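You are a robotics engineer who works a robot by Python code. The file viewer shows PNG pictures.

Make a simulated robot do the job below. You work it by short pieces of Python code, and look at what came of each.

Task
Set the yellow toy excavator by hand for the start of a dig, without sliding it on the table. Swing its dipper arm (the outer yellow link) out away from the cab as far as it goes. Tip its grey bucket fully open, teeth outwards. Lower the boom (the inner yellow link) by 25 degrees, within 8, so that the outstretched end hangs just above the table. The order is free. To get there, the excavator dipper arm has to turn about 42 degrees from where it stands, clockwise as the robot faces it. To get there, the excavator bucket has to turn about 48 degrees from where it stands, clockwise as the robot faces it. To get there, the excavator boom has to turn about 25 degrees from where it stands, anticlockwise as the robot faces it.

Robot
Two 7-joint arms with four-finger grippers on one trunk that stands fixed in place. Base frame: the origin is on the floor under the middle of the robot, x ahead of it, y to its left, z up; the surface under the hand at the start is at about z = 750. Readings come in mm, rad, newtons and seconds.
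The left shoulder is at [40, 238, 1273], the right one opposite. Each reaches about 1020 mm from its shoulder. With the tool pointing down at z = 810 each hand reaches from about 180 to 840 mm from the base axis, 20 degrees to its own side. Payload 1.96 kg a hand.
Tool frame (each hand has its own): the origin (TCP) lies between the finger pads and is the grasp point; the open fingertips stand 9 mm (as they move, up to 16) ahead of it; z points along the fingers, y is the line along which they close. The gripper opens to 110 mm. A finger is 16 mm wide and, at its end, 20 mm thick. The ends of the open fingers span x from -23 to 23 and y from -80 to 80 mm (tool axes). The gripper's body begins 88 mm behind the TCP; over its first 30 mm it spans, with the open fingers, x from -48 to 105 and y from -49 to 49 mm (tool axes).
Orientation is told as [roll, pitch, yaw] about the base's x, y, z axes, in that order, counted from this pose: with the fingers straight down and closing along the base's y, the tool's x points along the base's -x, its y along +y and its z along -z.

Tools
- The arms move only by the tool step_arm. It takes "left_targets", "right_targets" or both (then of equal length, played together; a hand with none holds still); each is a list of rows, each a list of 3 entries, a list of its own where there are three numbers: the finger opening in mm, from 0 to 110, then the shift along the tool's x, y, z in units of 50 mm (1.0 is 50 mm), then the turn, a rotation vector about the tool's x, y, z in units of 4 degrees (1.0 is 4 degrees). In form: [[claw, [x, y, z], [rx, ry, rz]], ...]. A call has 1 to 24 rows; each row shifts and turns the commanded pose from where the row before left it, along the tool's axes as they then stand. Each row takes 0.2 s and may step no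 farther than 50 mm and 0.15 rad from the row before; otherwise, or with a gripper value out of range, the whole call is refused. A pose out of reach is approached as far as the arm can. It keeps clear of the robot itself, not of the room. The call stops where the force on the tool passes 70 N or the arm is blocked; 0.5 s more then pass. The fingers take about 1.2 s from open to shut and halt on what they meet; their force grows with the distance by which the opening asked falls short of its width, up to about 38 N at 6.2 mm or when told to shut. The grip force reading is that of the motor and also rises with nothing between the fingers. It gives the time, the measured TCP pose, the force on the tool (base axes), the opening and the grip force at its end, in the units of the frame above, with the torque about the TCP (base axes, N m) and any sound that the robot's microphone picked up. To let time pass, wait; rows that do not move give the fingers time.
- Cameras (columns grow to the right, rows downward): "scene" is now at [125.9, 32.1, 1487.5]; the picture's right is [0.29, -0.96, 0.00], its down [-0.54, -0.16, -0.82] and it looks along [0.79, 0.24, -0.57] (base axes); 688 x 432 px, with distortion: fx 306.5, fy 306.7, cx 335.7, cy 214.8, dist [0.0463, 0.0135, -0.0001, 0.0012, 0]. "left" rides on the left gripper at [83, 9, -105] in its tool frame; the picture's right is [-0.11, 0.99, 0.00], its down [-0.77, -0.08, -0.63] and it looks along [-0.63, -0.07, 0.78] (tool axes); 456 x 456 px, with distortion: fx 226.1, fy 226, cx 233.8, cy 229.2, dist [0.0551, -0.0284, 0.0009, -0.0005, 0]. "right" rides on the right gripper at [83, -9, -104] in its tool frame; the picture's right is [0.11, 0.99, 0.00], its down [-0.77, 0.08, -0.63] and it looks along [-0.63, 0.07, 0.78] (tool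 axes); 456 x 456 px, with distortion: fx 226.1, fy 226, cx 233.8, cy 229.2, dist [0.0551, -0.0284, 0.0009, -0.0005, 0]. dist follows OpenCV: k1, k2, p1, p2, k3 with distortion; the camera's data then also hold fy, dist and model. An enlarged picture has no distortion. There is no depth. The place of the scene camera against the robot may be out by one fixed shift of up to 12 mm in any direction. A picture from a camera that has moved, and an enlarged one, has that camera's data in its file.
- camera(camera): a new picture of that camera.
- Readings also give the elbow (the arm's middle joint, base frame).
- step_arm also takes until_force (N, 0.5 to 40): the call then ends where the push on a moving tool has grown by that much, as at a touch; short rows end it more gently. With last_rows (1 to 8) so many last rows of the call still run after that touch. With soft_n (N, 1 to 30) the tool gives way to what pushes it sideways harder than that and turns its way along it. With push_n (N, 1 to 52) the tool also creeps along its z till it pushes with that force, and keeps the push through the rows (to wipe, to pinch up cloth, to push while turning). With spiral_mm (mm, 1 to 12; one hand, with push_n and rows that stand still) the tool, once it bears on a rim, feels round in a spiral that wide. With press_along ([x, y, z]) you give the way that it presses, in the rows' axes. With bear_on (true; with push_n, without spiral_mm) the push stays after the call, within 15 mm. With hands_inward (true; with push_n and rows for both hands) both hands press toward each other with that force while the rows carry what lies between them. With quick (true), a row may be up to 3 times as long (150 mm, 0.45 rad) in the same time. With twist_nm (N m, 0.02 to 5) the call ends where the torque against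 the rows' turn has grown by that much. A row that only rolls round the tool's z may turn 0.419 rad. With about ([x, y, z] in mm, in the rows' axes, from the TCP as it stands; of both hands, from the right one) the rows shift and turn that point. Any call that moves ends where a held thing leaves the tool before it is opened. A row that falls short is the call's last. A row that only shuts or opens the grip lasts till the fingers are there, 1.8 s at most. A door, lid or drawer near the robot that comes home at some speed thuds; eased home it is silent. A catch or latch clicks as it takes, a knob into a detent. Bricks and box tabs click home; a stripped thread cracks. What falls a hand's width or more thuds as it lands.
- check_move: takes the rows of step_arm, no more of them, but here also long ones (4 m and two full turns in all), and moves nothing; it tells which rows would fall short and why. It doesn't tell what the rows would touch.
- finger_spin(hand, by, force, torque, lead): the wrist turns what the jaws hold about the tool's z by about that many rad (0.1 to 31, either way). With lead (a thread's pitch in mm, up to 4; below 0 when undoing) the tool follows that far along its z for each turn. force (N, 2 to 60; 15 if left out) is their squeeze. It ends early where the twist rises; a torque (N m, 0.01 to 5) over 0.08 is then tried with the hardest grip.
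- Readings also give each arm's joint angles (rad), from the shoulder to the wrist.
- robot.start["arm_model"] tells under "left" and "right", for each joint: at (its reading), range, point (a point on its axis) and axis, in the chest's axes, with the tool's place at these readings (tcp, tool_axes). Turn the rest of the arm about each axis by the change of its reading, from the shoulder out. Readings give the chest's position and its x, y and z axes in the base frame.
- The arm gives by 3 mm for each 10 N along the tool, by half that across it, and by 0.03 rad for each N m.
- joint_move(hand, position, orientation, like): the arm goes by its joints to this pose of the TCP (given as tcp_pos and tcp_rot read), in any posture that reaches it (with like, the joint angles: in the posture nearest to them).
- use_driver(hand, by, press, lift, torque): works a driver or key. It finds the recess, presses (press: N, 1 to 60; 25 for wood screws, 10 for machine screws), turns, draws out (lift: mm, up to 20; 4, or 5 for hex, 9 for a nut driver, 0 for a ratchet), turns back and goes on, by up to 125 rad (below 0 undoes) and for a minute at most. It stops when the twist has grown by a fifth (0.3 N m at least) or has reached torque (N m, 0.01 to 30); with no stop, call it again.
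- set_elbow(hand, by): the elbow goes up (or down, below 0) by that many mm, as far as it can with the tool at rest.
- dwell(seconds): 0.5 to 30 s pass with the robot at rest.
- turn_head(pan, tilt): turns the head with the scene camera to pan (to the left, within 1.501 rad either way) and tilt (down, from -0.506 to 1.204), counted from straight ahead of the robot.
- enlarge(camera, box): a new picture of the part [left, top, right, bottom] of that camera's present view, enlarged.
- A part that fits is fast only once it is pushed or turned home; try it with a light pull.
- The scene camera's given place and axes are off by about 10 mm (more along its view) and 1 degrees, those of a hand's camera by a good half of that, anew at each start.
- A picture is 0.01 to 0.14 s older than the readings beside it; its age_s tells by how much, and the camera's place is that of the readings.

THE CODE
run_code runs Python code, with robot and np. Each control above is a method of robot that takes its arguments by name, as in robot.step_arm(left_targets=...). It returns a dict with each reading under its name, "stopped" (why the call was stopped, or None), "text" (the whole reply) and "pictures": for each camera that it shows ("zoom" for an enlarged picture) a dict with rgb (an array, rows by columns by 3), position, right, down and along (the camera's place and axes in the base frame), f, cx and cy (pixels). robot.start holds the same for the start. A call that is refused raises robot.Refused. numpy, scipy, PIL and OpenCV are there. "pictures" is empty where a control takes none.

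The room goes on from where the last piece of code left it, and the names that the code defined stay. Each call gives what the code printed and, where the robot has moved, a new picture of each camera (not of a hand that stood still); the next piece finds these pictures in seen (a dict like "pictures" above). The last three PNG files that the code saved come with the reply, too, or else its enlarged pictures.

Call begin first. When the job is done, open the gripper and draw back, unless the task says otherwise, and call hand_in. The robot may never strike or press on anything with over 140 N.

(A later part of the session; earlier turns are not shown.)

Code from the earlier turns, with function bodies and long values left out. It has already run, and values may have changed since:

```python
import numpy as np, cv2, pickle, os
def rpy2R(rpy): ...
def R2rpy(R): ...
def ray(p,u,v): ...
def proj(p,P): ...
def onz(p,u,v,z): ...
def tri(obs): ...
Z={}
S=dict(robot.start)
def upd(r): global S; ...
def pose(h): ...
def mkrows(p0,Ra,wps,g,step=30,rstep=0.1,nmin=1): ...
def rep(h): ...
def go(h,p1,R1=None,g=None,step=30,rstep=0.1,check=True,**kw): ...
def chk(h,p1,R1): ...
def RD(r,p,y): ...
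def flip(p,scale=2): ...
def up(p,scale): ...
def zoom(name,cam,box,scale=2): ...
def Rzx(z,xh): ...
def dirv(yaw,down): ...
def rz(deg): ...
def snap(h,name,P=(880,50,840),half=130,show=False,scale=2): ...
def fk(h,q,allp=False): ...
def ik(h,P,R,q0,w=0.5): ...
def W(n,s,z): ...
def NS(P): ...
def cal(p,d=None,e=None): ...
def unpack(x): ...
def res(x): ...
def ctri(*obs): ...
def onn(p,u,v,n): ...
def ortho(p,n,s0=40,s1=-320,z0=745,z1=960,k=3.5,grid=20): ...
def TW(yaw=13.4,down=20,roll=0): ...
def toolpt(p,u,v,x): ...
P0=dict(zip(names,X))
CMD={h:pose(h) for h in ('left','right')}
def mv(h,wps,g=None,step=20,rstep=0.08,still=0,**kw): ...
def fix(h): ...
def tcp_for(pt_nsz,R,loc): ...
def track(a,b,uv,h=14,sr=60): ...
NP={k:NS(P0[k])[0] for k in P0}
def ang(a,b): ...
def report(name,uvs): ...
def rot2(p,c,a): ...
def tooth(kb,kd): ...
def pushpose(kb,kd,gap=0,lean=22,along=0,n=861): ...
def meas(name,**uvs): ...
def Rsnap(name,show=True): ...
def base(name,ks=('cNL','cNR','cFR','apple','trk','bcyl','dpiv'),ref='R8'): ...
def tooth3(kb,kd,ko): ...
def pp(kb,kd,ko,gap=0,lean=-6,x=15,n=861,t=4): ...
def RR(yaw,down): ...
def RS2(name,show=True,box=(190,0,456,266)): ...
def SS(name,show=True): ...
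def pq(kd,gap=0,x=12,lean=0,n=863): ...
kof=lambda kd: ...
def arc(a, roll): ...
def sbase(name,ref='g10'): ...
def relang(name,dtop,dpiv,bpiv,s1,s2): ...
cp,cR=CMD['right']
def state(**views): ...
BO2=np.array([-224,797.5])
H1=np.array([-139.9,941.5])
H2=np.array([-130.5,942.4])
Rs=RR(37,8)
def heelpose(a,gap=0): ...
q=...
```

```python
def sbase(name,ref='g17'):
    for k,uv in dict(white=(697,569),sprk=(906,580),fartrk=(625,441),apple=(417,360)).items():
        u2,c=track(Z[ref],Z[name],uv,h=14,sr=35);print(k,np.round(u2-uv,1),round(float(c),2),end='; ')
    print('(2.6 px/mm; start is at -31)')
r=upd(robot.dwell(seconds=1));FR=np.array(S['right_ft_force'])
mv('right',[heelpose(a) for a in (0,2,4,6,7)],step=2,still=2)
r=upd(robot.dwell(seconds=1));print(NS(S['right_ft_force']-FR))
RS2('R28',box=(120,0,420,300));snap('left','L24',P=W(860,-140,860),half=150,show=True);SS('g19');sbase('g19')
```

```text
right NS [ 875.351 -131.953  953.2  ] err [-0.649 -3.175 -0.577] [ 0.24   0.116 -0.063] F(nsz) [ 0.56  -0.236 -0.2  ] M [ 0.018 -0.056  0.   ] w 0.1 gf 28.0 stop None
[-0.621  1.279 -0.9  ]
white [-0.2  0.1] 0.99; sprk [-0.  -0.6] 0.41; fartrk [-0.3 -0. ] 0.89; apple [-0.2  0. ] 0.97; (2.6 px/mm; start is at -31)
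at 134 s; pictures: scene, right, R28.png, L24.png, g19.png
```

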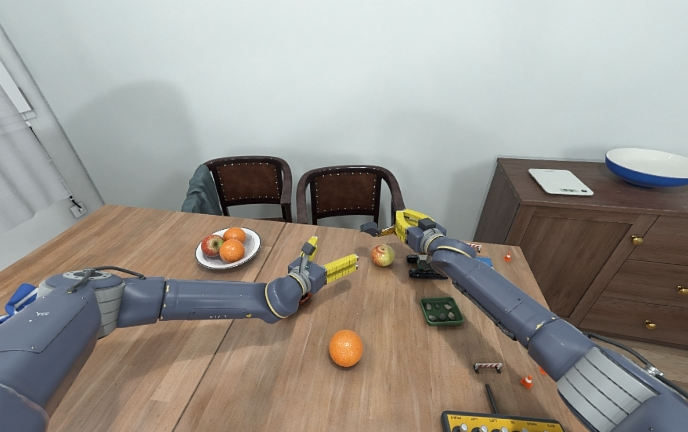

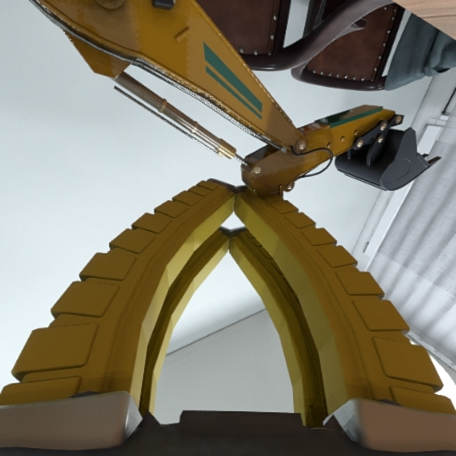

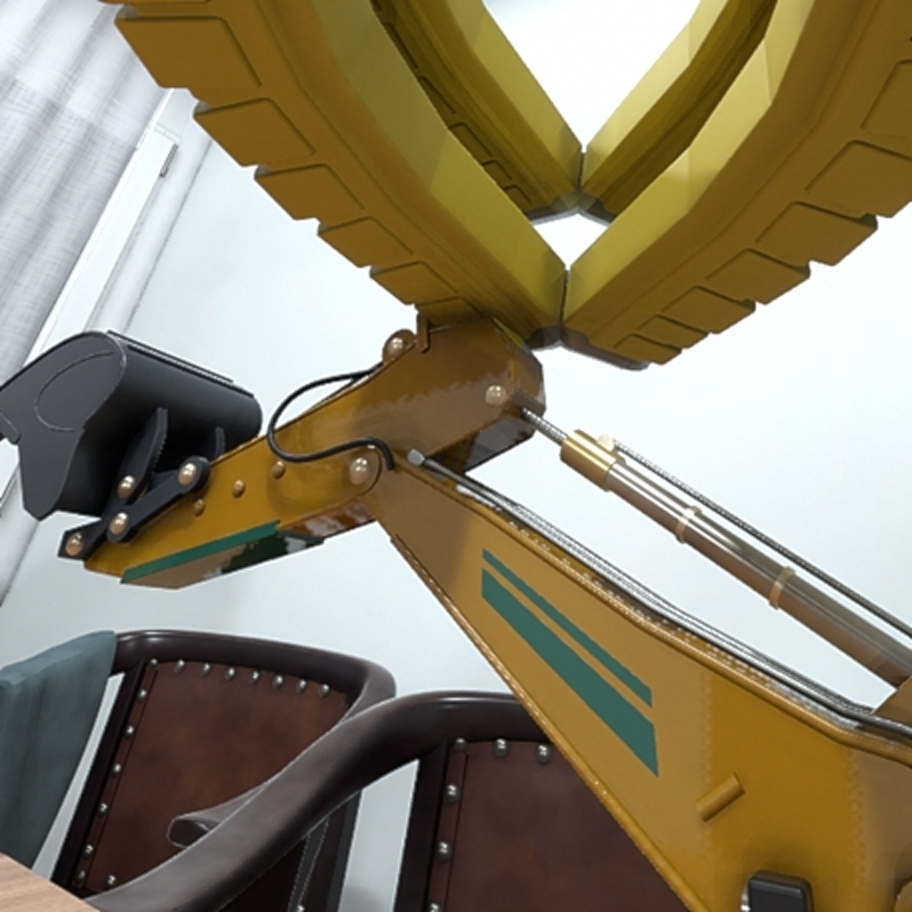

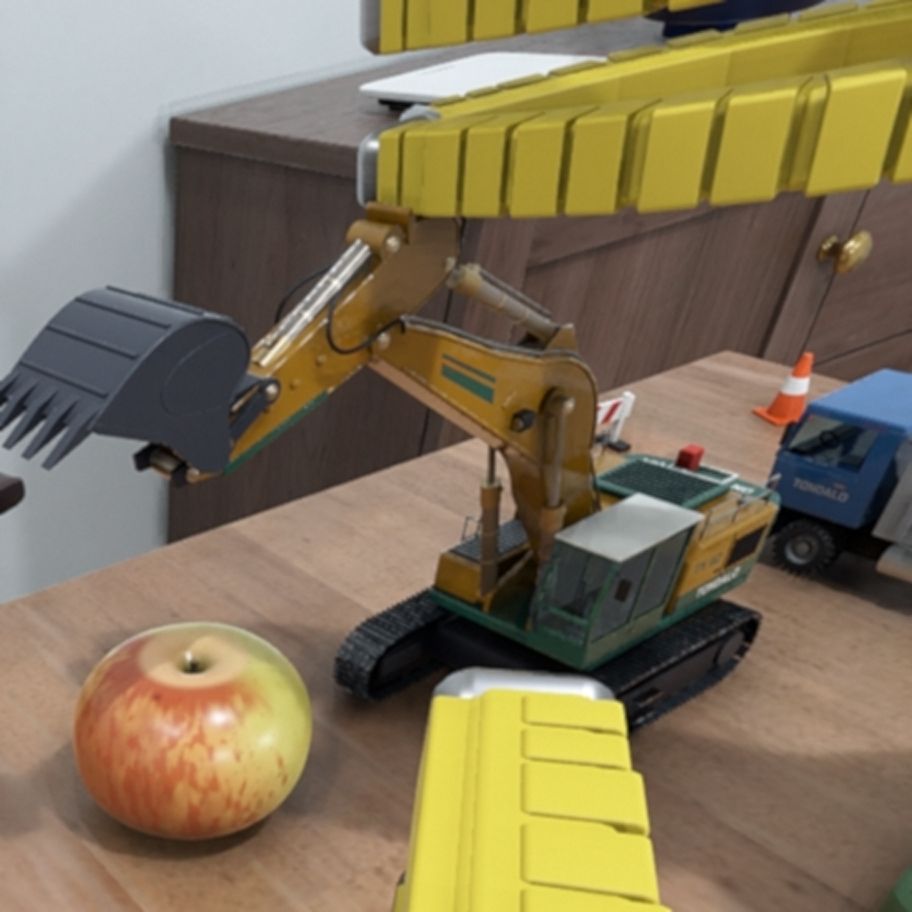

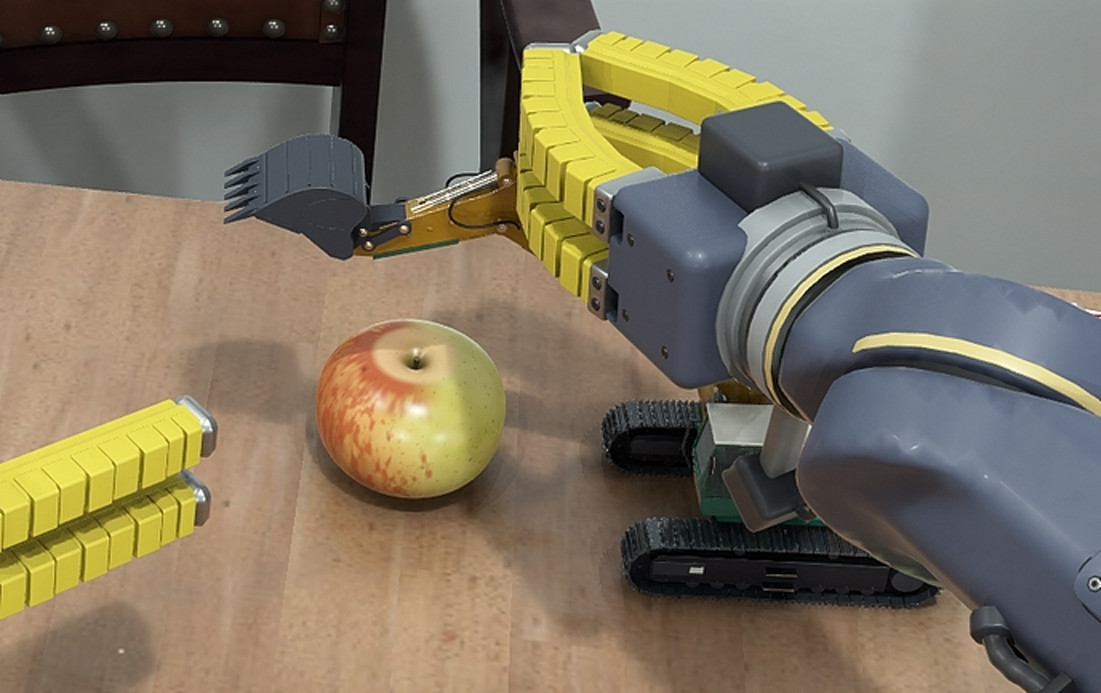

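```python
NP.update(bcyl=856.9,dpiv=862.6,dtop=863.9,bpiv=862.5,ear=862.5,tooth=855)
meas('L24',dpiv=(382,341),bcyl=(565,405),dtop=(451,265))
mv('right',[heelpose(a) for a in (9,11,13,15,17,19)],step=2,still=2)
r=upd(robot.dwell(seconds=1));print(NS(S['right_ft_force']-FR),S['right_joint angles'])
RS2('R29',box=(140,0,440,300));snap('left','L25',P=W(860,-100,850),half=150,show=True);SS('g20');sbase('g20')
```

```text
dpiv [ 862.6   -105.137  904.521] d [ 2.085 -7.88  -5.732]
bcyl [ 856.9   -177.533  870.185] d [ 0.973 -8.163 -1.382]
dtop [ 863.9   -126.843  915.674] d [  1.346 -23.188 -17.111]
  bcyl dpiv abs turn -2.8 len 80.1 / 81.8
right NS [ 875.22  -102.727  930.5  ] err [-0.78  -0.527  0.626] [ 0.352 -0.016 -0.12 ] F(nsz) [0.005 1.746 0.7  ] M [ 0.017 -0.014 -0.03 ] w 0.1 gf 28.5 stop None
[-0.241  2.01   0.9  ] [0.955, 0.014, -1.051, 0.768, 0.222, 0.005, 0.583]
white [0.8 0. ] 0.75; sprk [ -5.3 -33.5] 0.27; fartrk [-0.4  4.8] 0.72; apple [-0.3 -0.7] 0.91; (2.6 px/mm; start is at -31)
at 139 s; pictures: scene, right, R29.png, L25.png, g20.png
```

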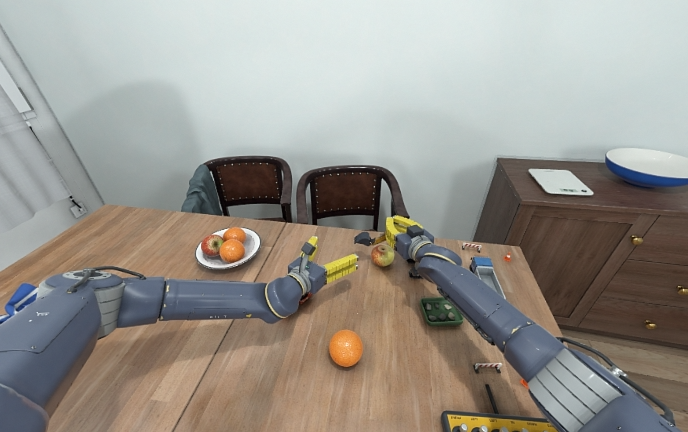

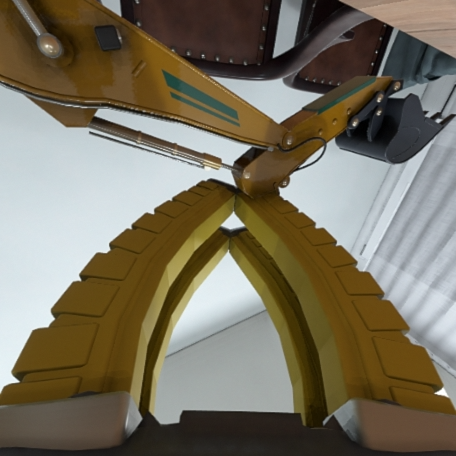

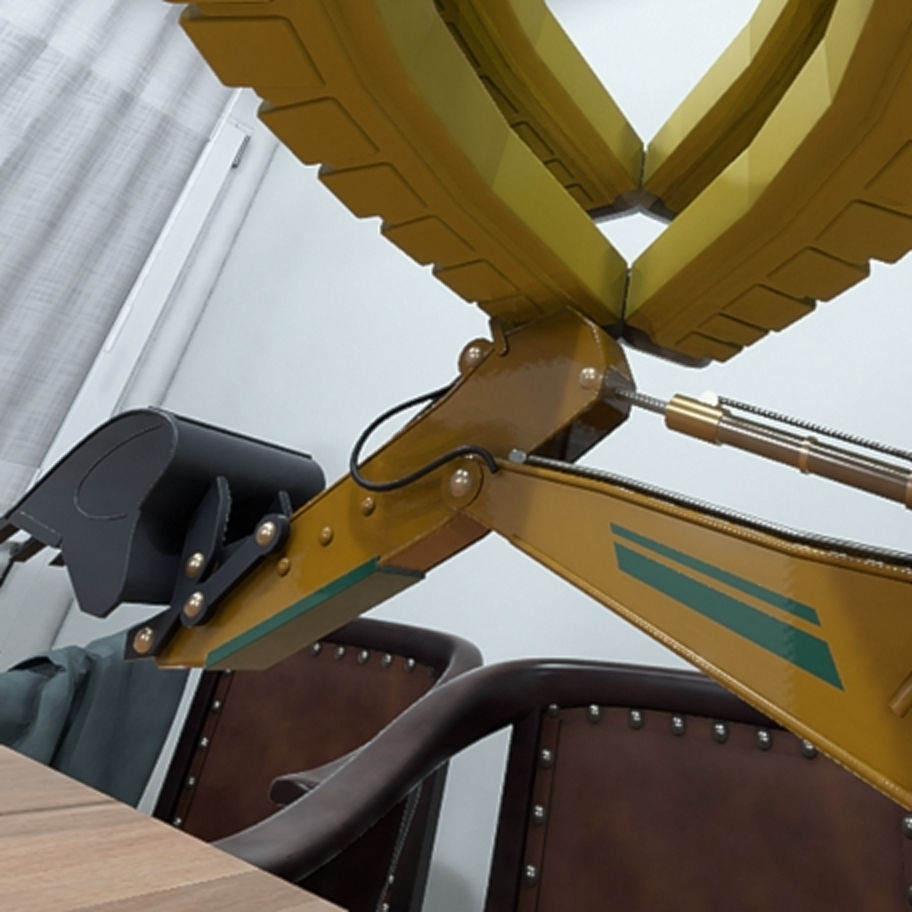

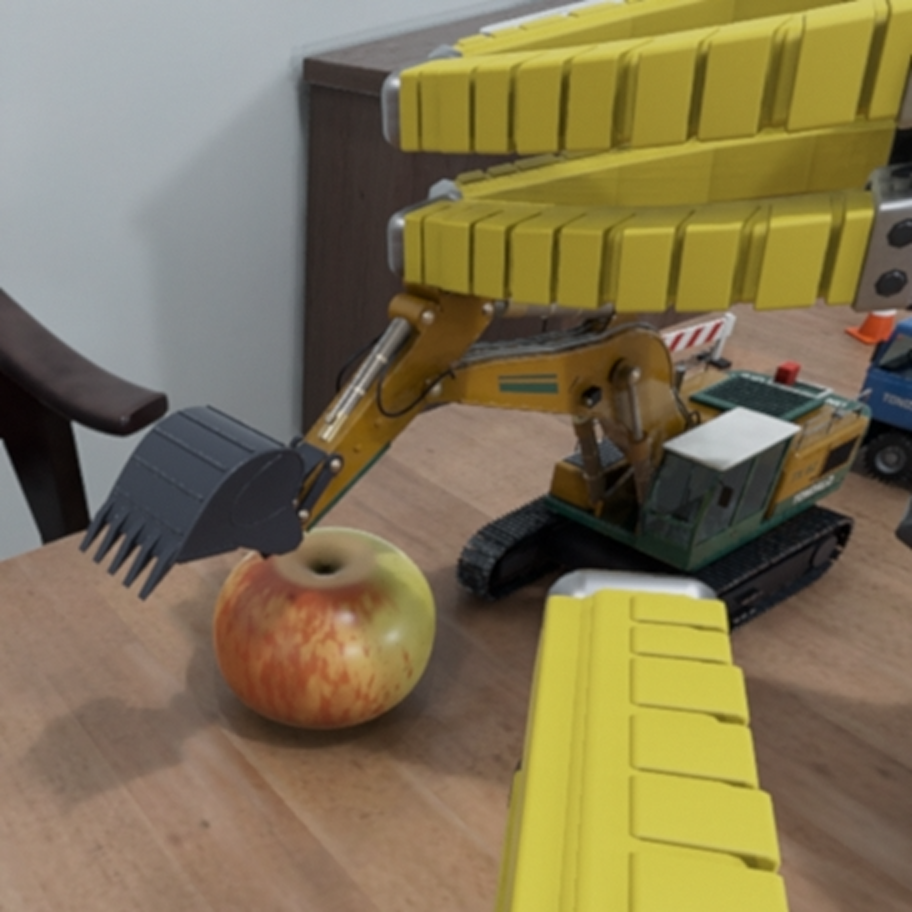

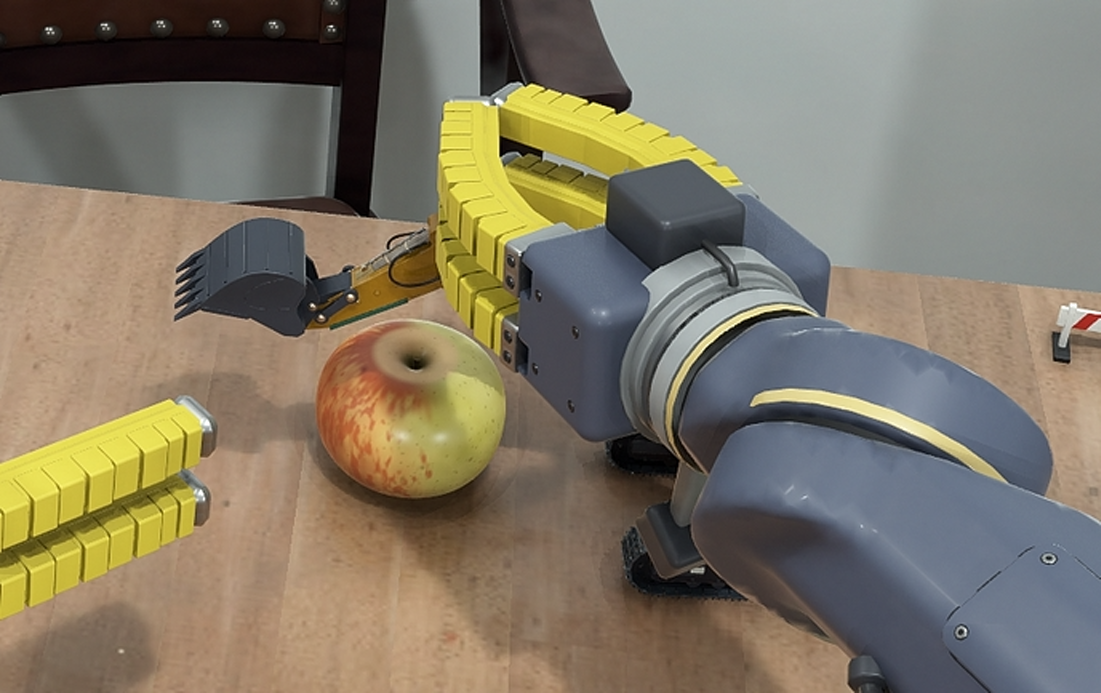

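```python
Q=state(L25=dict(dpiv=(437,390),dtop=(488,308),dcyl=(428,316)),R29=dict(dpiv=(460,482),dtop=(589,378),dcyl=(473,354)))
NP.update(cNL=834.2,cNR=834,cFL=856.7,cFR=856.8)
meas('L25',dpiv=(437,390),bcyl=(636,374),cNL=(723,470),cNR=(801,429),cFL=(662,445),cFR=(738,406))
meas('R29',dpiv=(460,482),dtop=(589,378),bpiv=(144,639),ear=(196,563))
d=Q['dpiv'][1:]-BO2;print('boom',np.degrees(np.arctan2(d[1],d[0]))-44.6,np.linalg.norm(d))
```

```text
dcyl [863.3   -81.644 898.602] d [  0.963   1.265 -25.495] [0.082 0.082]
dpiv [861.491 -86.147 878.421] d [  0.976  11.11  -31.833] [0.057 0.057]
dtop [ 863.636 -103.896  894.114] d [  1.082  -0.241 -38.671] [0.097 0.097]
dpiv [862.6   -87.355 877.639] d [  2.085   9.903 -32.614]
bcyl [ 856.9   -166.469  858.937] d [  0.973   2.9   -12.63 ]
cNL [ 834.2   -190.491  826.917] d [  0.582 -12.296   0.485]
cNR [ 834.    -229.596  827.349] d [  0.45  -11.705   0.687]
cFL [ 856.7   -191.129  827.287] d [  1.064 -12.6     0.677]
cFR [ 856.8   -230.251  827.847] d [  1.279 -12.19    0.739]
  bcyl dpiv abs turn -14.9 len 81.3 / 81.8
  cNR cNL abs turn -0.3 len 39.1 / 39.7
dpiv [862.6   -85.298 878.665] d [  2.085  11.96  -31.588]
dtop [ 863.9   -103.703  894.118] d [  1.346  -0.048 -38.667]
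bpiv [862.5   -29.714 853.146] d [ 2.652 36.551 -5.427]
ear [862.5   -35.119 864.48 ] d [ 2.675 20.151  0.348]
  dpiv bpiv abs turn 34.4 len 61.2 / 60.3
  dtop bpiv abs turn 34.3 len 84.6 / 83.1
  bpiv ear abs turn 88.7 len 12.6 / 12.3
boom -14.186746444188227 159.8483372952177
at 139 s; pictures: none, as the robot has not moved
```

```python
def heelpose(a,gap=0):
    h1=rot2(H1,BO2,-a)
    return W(876,h1[0]-6.5+1.9-0.1*(a-19),h1[1]+23.6+gap),Rs
mv('right',[heelpose(a) for a in (21,23,25,27,29,29.5)],step=2,still=2)
r=upd(robot.dwell(seconds=1));print(NS(S['right_ft_force']-FR),S['right_joint angles'])
RS2('R30',box=(140,0,440,300));snap('left','L26',P=W(860,-80,830),half=150,show=True)
```

```text
right NS [875.065 -86.551 903.8  ] err [-0.935 -1.007 -1.218] [ 0.312  0.027 -0.005] F(nsz) [ 0.241  0.148 -0.1  ] M [-0.007  0.012 -0.03 ] w 0.1 gf 28.2 stop None
[-0.426  1.232  0.8  ] [0.937, -0.051, -1.021, 0.653, 0.178, 0.084, 0.532]
at 144 s; pictures: scene, right, R30.png, L26.png
```

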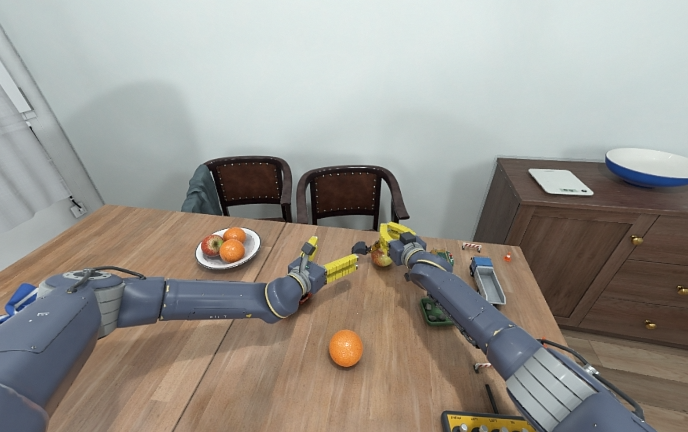

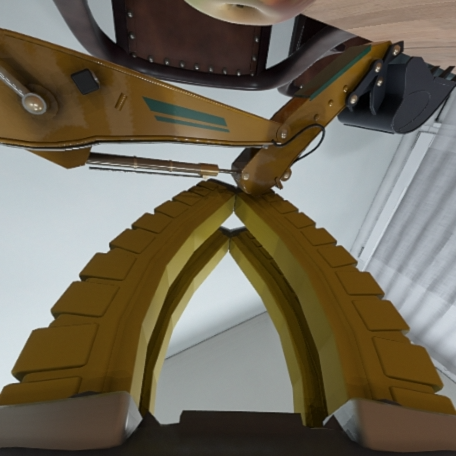

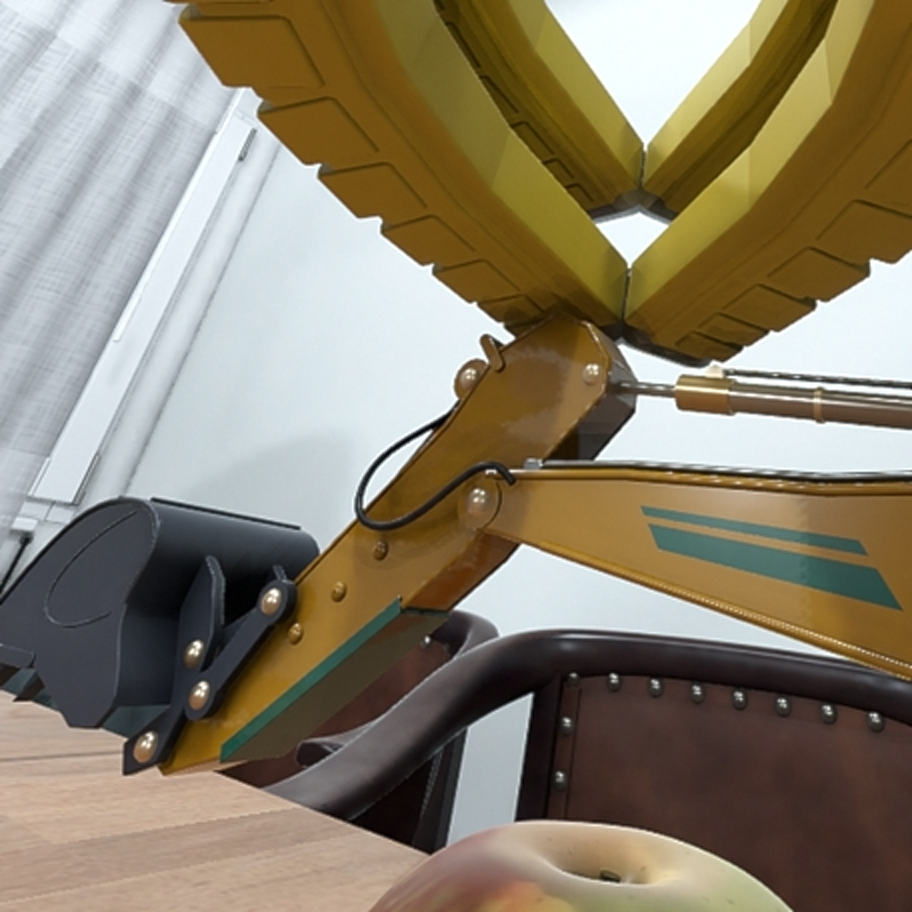

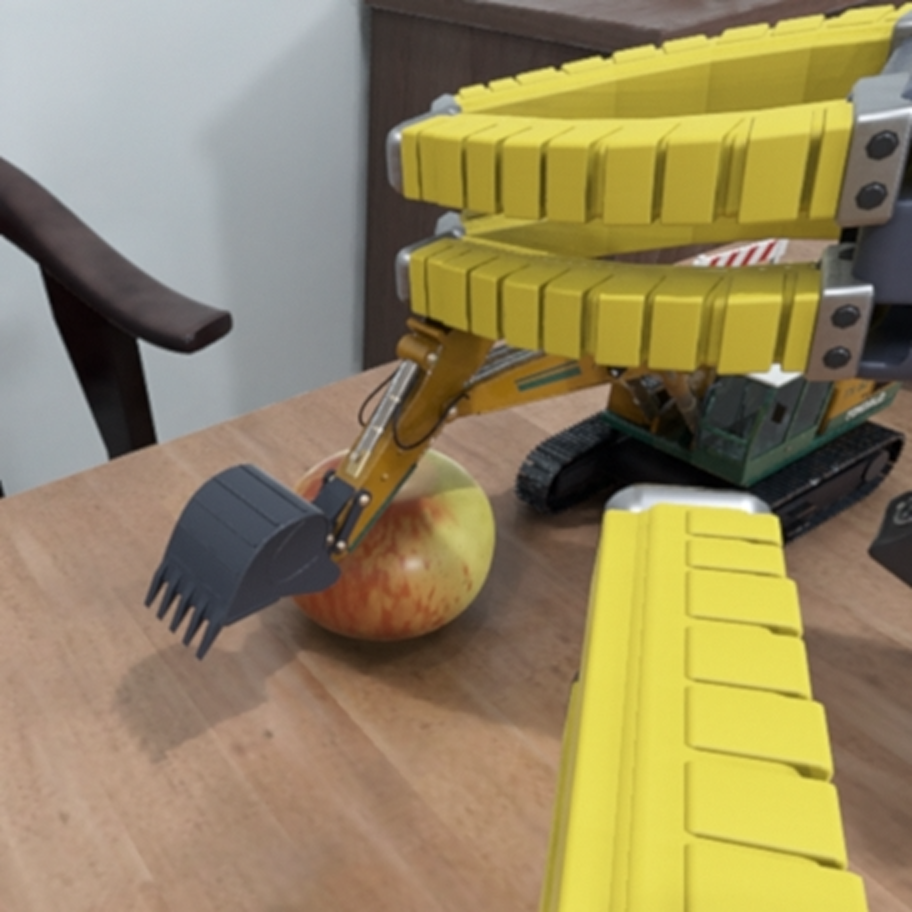

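```python
cp,cR=CMD['right']
mv('right',[(cp+W(0,0,12),cR)],step=3)
mv('right',[(cp+W(-10,-10,50),cR),(W(770,-200,990),RR(40,35)),(W(740,-250,950),RD(0,-30,50))],step=15,rstep=0.08,still=2)
mv('right',[CMD['right']],g=110,still=5)
mv('left',[(W(745,10,905),TW(0,5))],step=15,rstep=0.08,still=2)
snap('right','R31',P=W(860,-130,810),half=175,show=True)
snap('left','L27',P=W(860,-110,810),half=150,show=True)
SS('g21');sbase('g21')
```

```text
right NS [875.63  -87.199 915.5  ] err [-0.37  -1.655 -1.518] [ 0.26   0.06  -0.176] F(nsz) [-0.028  0.315 -0.7  ] M [ 0.014  0.017 -0.01 ] w 0.1 gf 28.9 stop None
right NS [ 738.952 -250.983  949.4  ] err [-1.048 -0.983 -0.6  ] [ 0.181 -0.087 -0.009] F(nsz) [ 0.565 -0.649 -1.3  ] M [-0.009 -0.039 -0.01 ] w 0.1 gf 27.7 stop None
right NS [ 739.073 -250.909  948.5  ] err [-0.927 -0.909 -1.5  ] [-0.007  0.135  0.191] F(nsz) [ 0.885 -1.033 -0.7  ] M [ 0.017  0.027 -0.01 ] w 109.4 gf 0.0 stop None
left NS [745.574  13.276 903.8  ] err [ 0.574  3.276 -1.2  ] [-0.056  0.145 -0.078] F(nsz) [ 0.607 -0.042  0.7  ] M [ 0.    0.   -0.02] w 109.9 gf 0.0 stop None
white [1.5 0. ] 0.98; sprk [1.6 0.1] 0.98; fartrk [1.9 0. ] 0.91; apple [ 0.4 -0.4] 0.9; (2.6 px/mm; start is at -31)
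at 153 s; pictures: scene, right, left, R31.png, L27.png, g21.png
```

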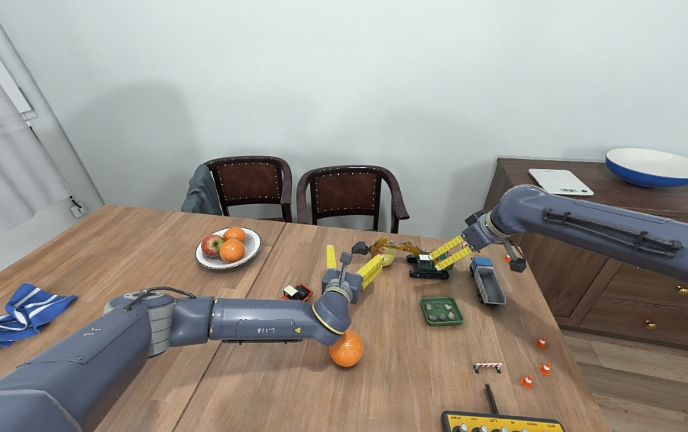

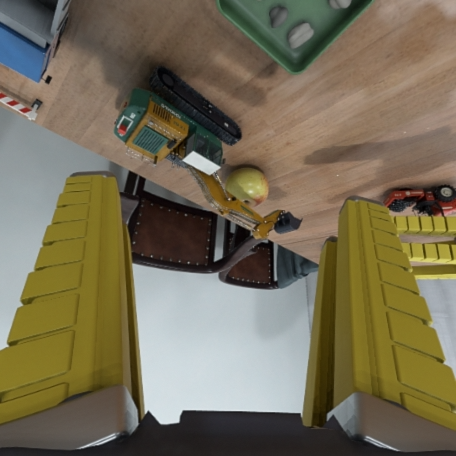

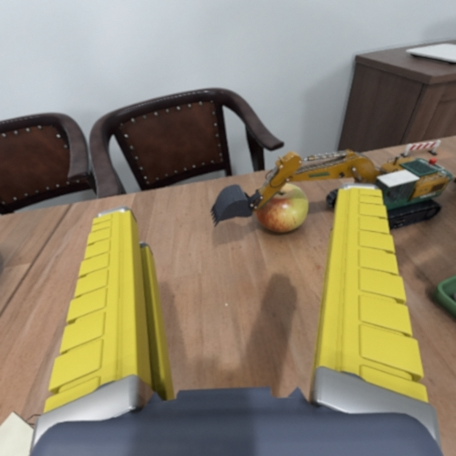

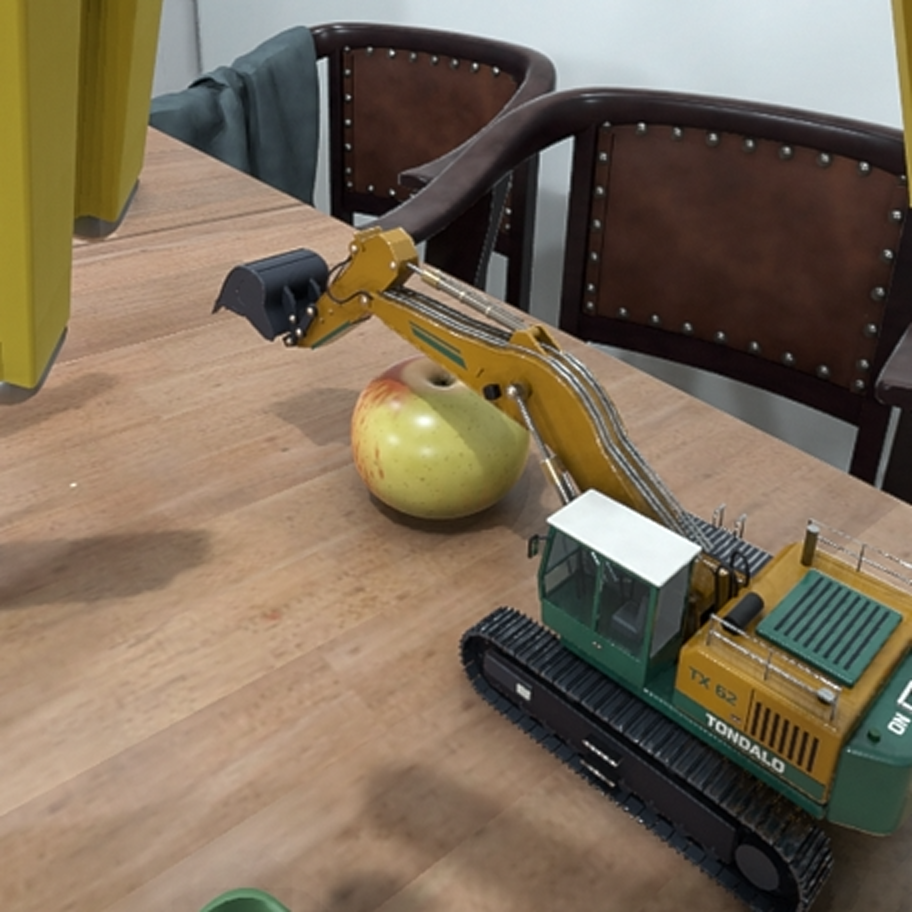

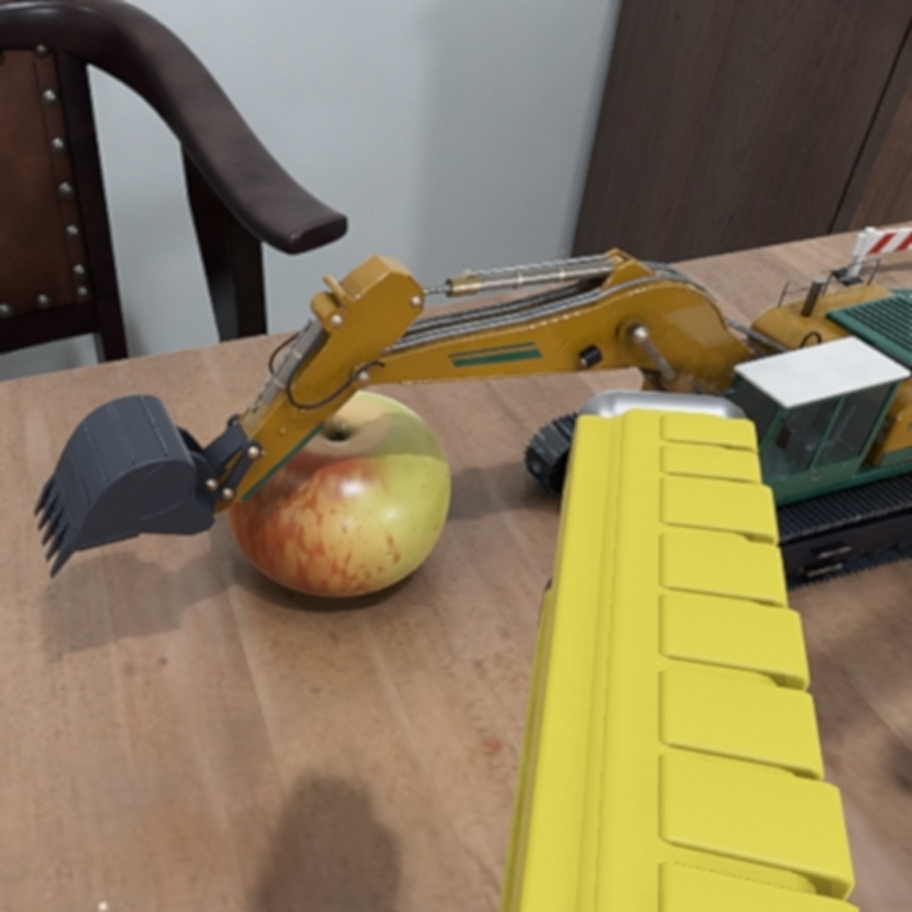

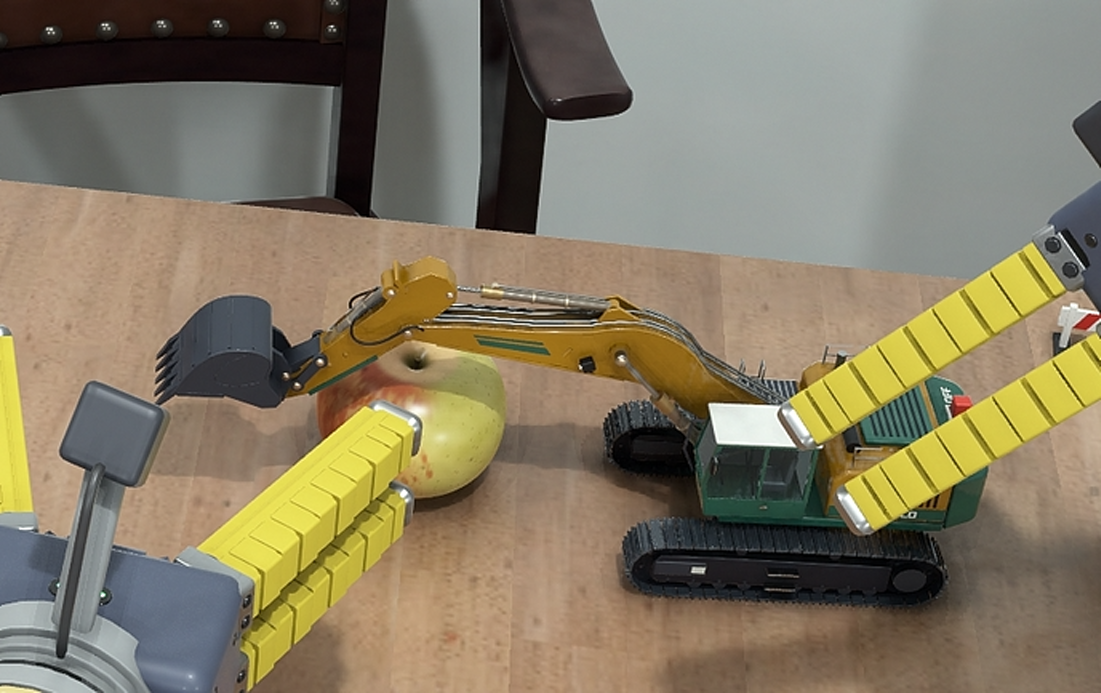

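```python
Q=state(L27=dict(dtop=(416,300),dpiv=(363,377),bcyl=(641,332),link=(226,493),ear=(212,485),tooth=(51,577),cNL=(786,407),cFR=(852,336),cFL=(734,367),dcyl=(336,320),knee=(253,452)),
R31=dict(dtop=(394,268),dpiv=(365,299),bcyl=(513,393),bpiv=(289,342),link=(297,332),ear=(291,319),knee=(310,312),tooth=(212,314),cNL=(546,521),cNR=(657,587),cFR=(701,547),cFL=(591,489),dcyl=(352,248)),
g21=dict(dtop=(450,296),dpiv=(407,333),bcyl=(621,358),link=(297,386),ear=(286,376),knee=(321,361),tooth=(155,405),cNL=(717,444),cFL=(708,403),dcyl=(390,293)))
B={k:NS(P0[k]) for k in P0}
t=lambda a,b:(ang(Q[a],Q[b])-ang(B[a],B[b])+180)%360-180
bo=t('bcyl','dpiv');di=t('dtop','link');bu=t('ear','tooth')
print('boom %.1f dipper %.1f bucket %.1f'%(bo,di-bo,bu-di))
d=Q['dpiv'][1:]-(BO2+[-0.6,0]);print('boom by pin',np.degrees(np.arctan2(d[1],d[0]))-44.6)
```

```text
bcyl [ 856.363 -155.709  847.564] d [  0.436  13.661 -24.003] [0.307 0.398 0.435]
cFL [ 855.052 -190.852  827.917] d [ -0.583 -12.324   1.306] [0.085 0.097 0.061]
cFR [ 854.985 -230.29   828.365] d [ -0.536 -12.228   1.257] [0.02 0.02]
cNL [ 832.913 -190.941  827.313] d [ -0.705 -12.746   0.881] [0.071 0.06  0.092]
dcyl [862.188 -65.979 870.987] d [ -0.149  16.93  -53.11 ] [0.142 0.169 0.129]
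dpiv [861.601 -73.993 852.002] d [  1.086  23.264 -58.251] [0.351 0.6   0.254]
dtop [863.291 -89.055 869.908] d [  0.736  14.6   -62.877] [0.517 0.314 0.224]
ear [859.814 -28.328 828.679] d [ -0.011  26.942 -35.453] [0.205 0.099 0.23 ]
knee [860.308 -41.351 836.417] d [  0.722  18.026 -42.078] [0.356 0.175 0.462]
link [859.699 -32.592 824.158] d [  0.097  37.699 -43.965] [0.526 0.089 0.588]
tooth [853.029  22.843 815.891] d [ 0.674 80.054  4.952] [0.585 0.29  0.77 ]
  bcyl dpiv abs turn -25.1 len 81.8 / 81.8
  cFR cFL abs turn 0.1 len 39.4 / 39.5
boom -25.1 dipper 48.8 bucket 54.4
boom by pin -24.705735720498108
at 153 s; pictures: none, as the robot has not moved
```

```python
mv('left',[(W(735,30,980),TW(0,10)),(np.array([660,300,1040.]),TW(-5,18))],step=25,rstep=0.08,still=1)
mv('right',[(np.array([690,-260,1060.]),RD(0,-20,30))],step=25,rstep=0.08,still=1)
SS('g22',False)
r=upd(robot.dwell(seconds=8))
SS('g23')
for k,uv in dict(tooth=(160,398),dpiv=(407,333),bpiv=(297,386),white=(698,569),sw=(960,405)).items(): print(k,np.round(track(Z['g21'],Z['g23'],uv,h=12,sr=15)[0]-uv,1))
now=robot.camera(camera='scene')['pictures']['scene'];st=robot.start['pictures']['scene']
for k,uv in dict(orange=(345,348),tractor=(293,299),tray=(441,311),truck=(488,280),apple=(384,259),barrier=(471,246),barrier2=(488,367),cone=(541,343),cone2=(528,381),cone3=(508,258),remote=(500,424)).items():
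    u,c=track(st,now,uv,h=9,sr=8);print(k,np.round(u-uv,1),round(float(c),2))
```

```text
left NS [ 712.923  140.301 1039.   ] err [ 1.367  1.422 -1.   ] [-0.015  0.038  0.099] F(nsz) [-0.227 -1.385  0.5  ] M [ 0.034  0.013 -0.01 ] w 109.9 gf 0.1 stop None
right NS [ 608.779 -412.925 1056.7  ] err [-2.182 -0.097 -3.3  ] [ 0.263 -0.241 -0.167] F(nsz) [-0.245  0.264  0.5  ] M [0.012 0.007 0.01 ] w 109.6 gf 0.3 stop None
tooth [-0.8  0.1]
dpiv [-0.8 -0.1]
bpiv [-0.7 -0.1]
white [-0.8 -0.1]
sw [-0.4  0.2]
orange [0. 0.] 0.95
tractor [ 0. -0.] 1.0
tray [ 0. -0.] 1.0
truck [-0.  -0.7] 0.79
apple [-0.1  0.1] 0.94
barrier [ 0. -0.] 0.99
barrier2 [-0. -0.] 1.0
cone [-0.  0.] 0.94
cone2 [-0. -0.] 1.0
cone3 [ 0. -0.] 0.83
remote [0.1 0. ] 1.0
at 166 s; pictures: scene, right, left, g23.png
```

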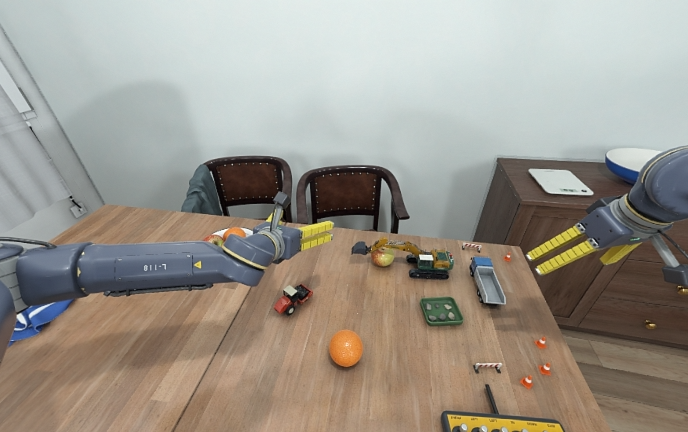

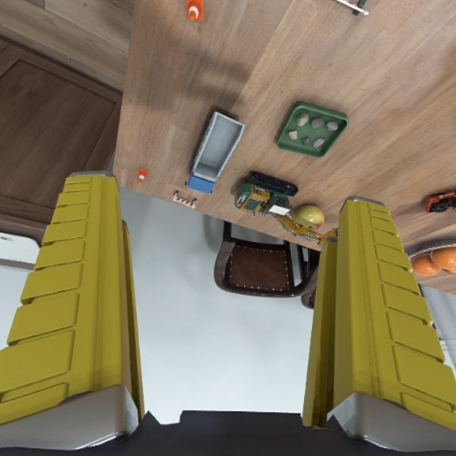

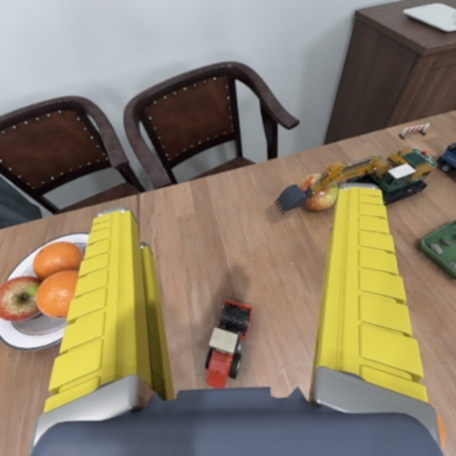

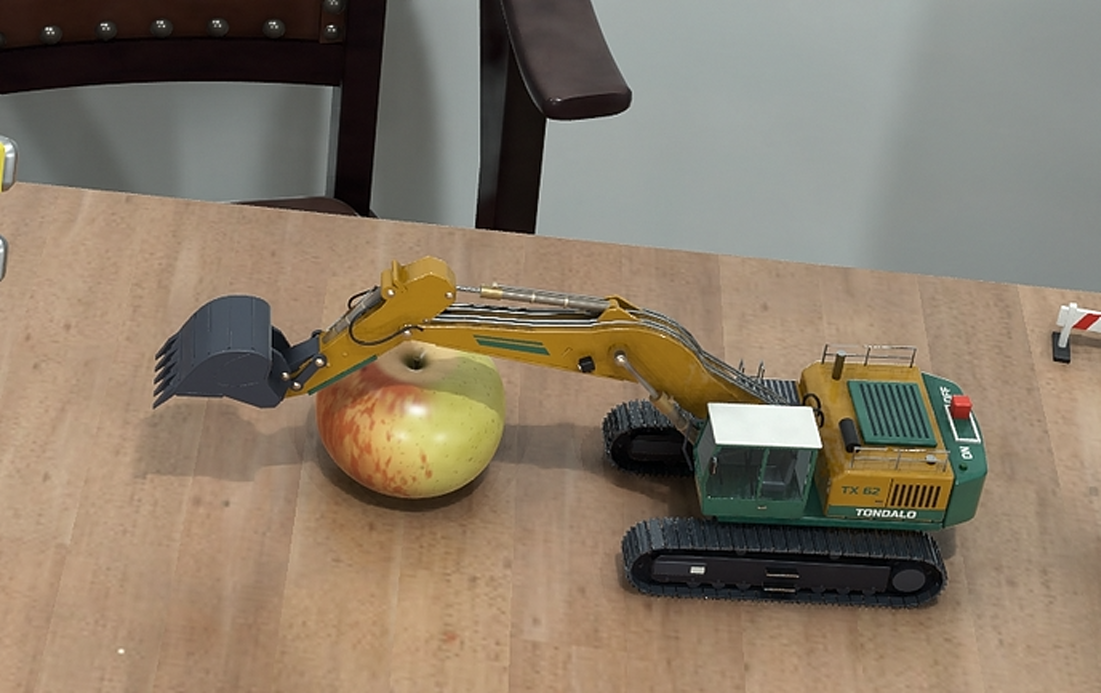

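Request:
hand_in()

```text
Handed in.
```

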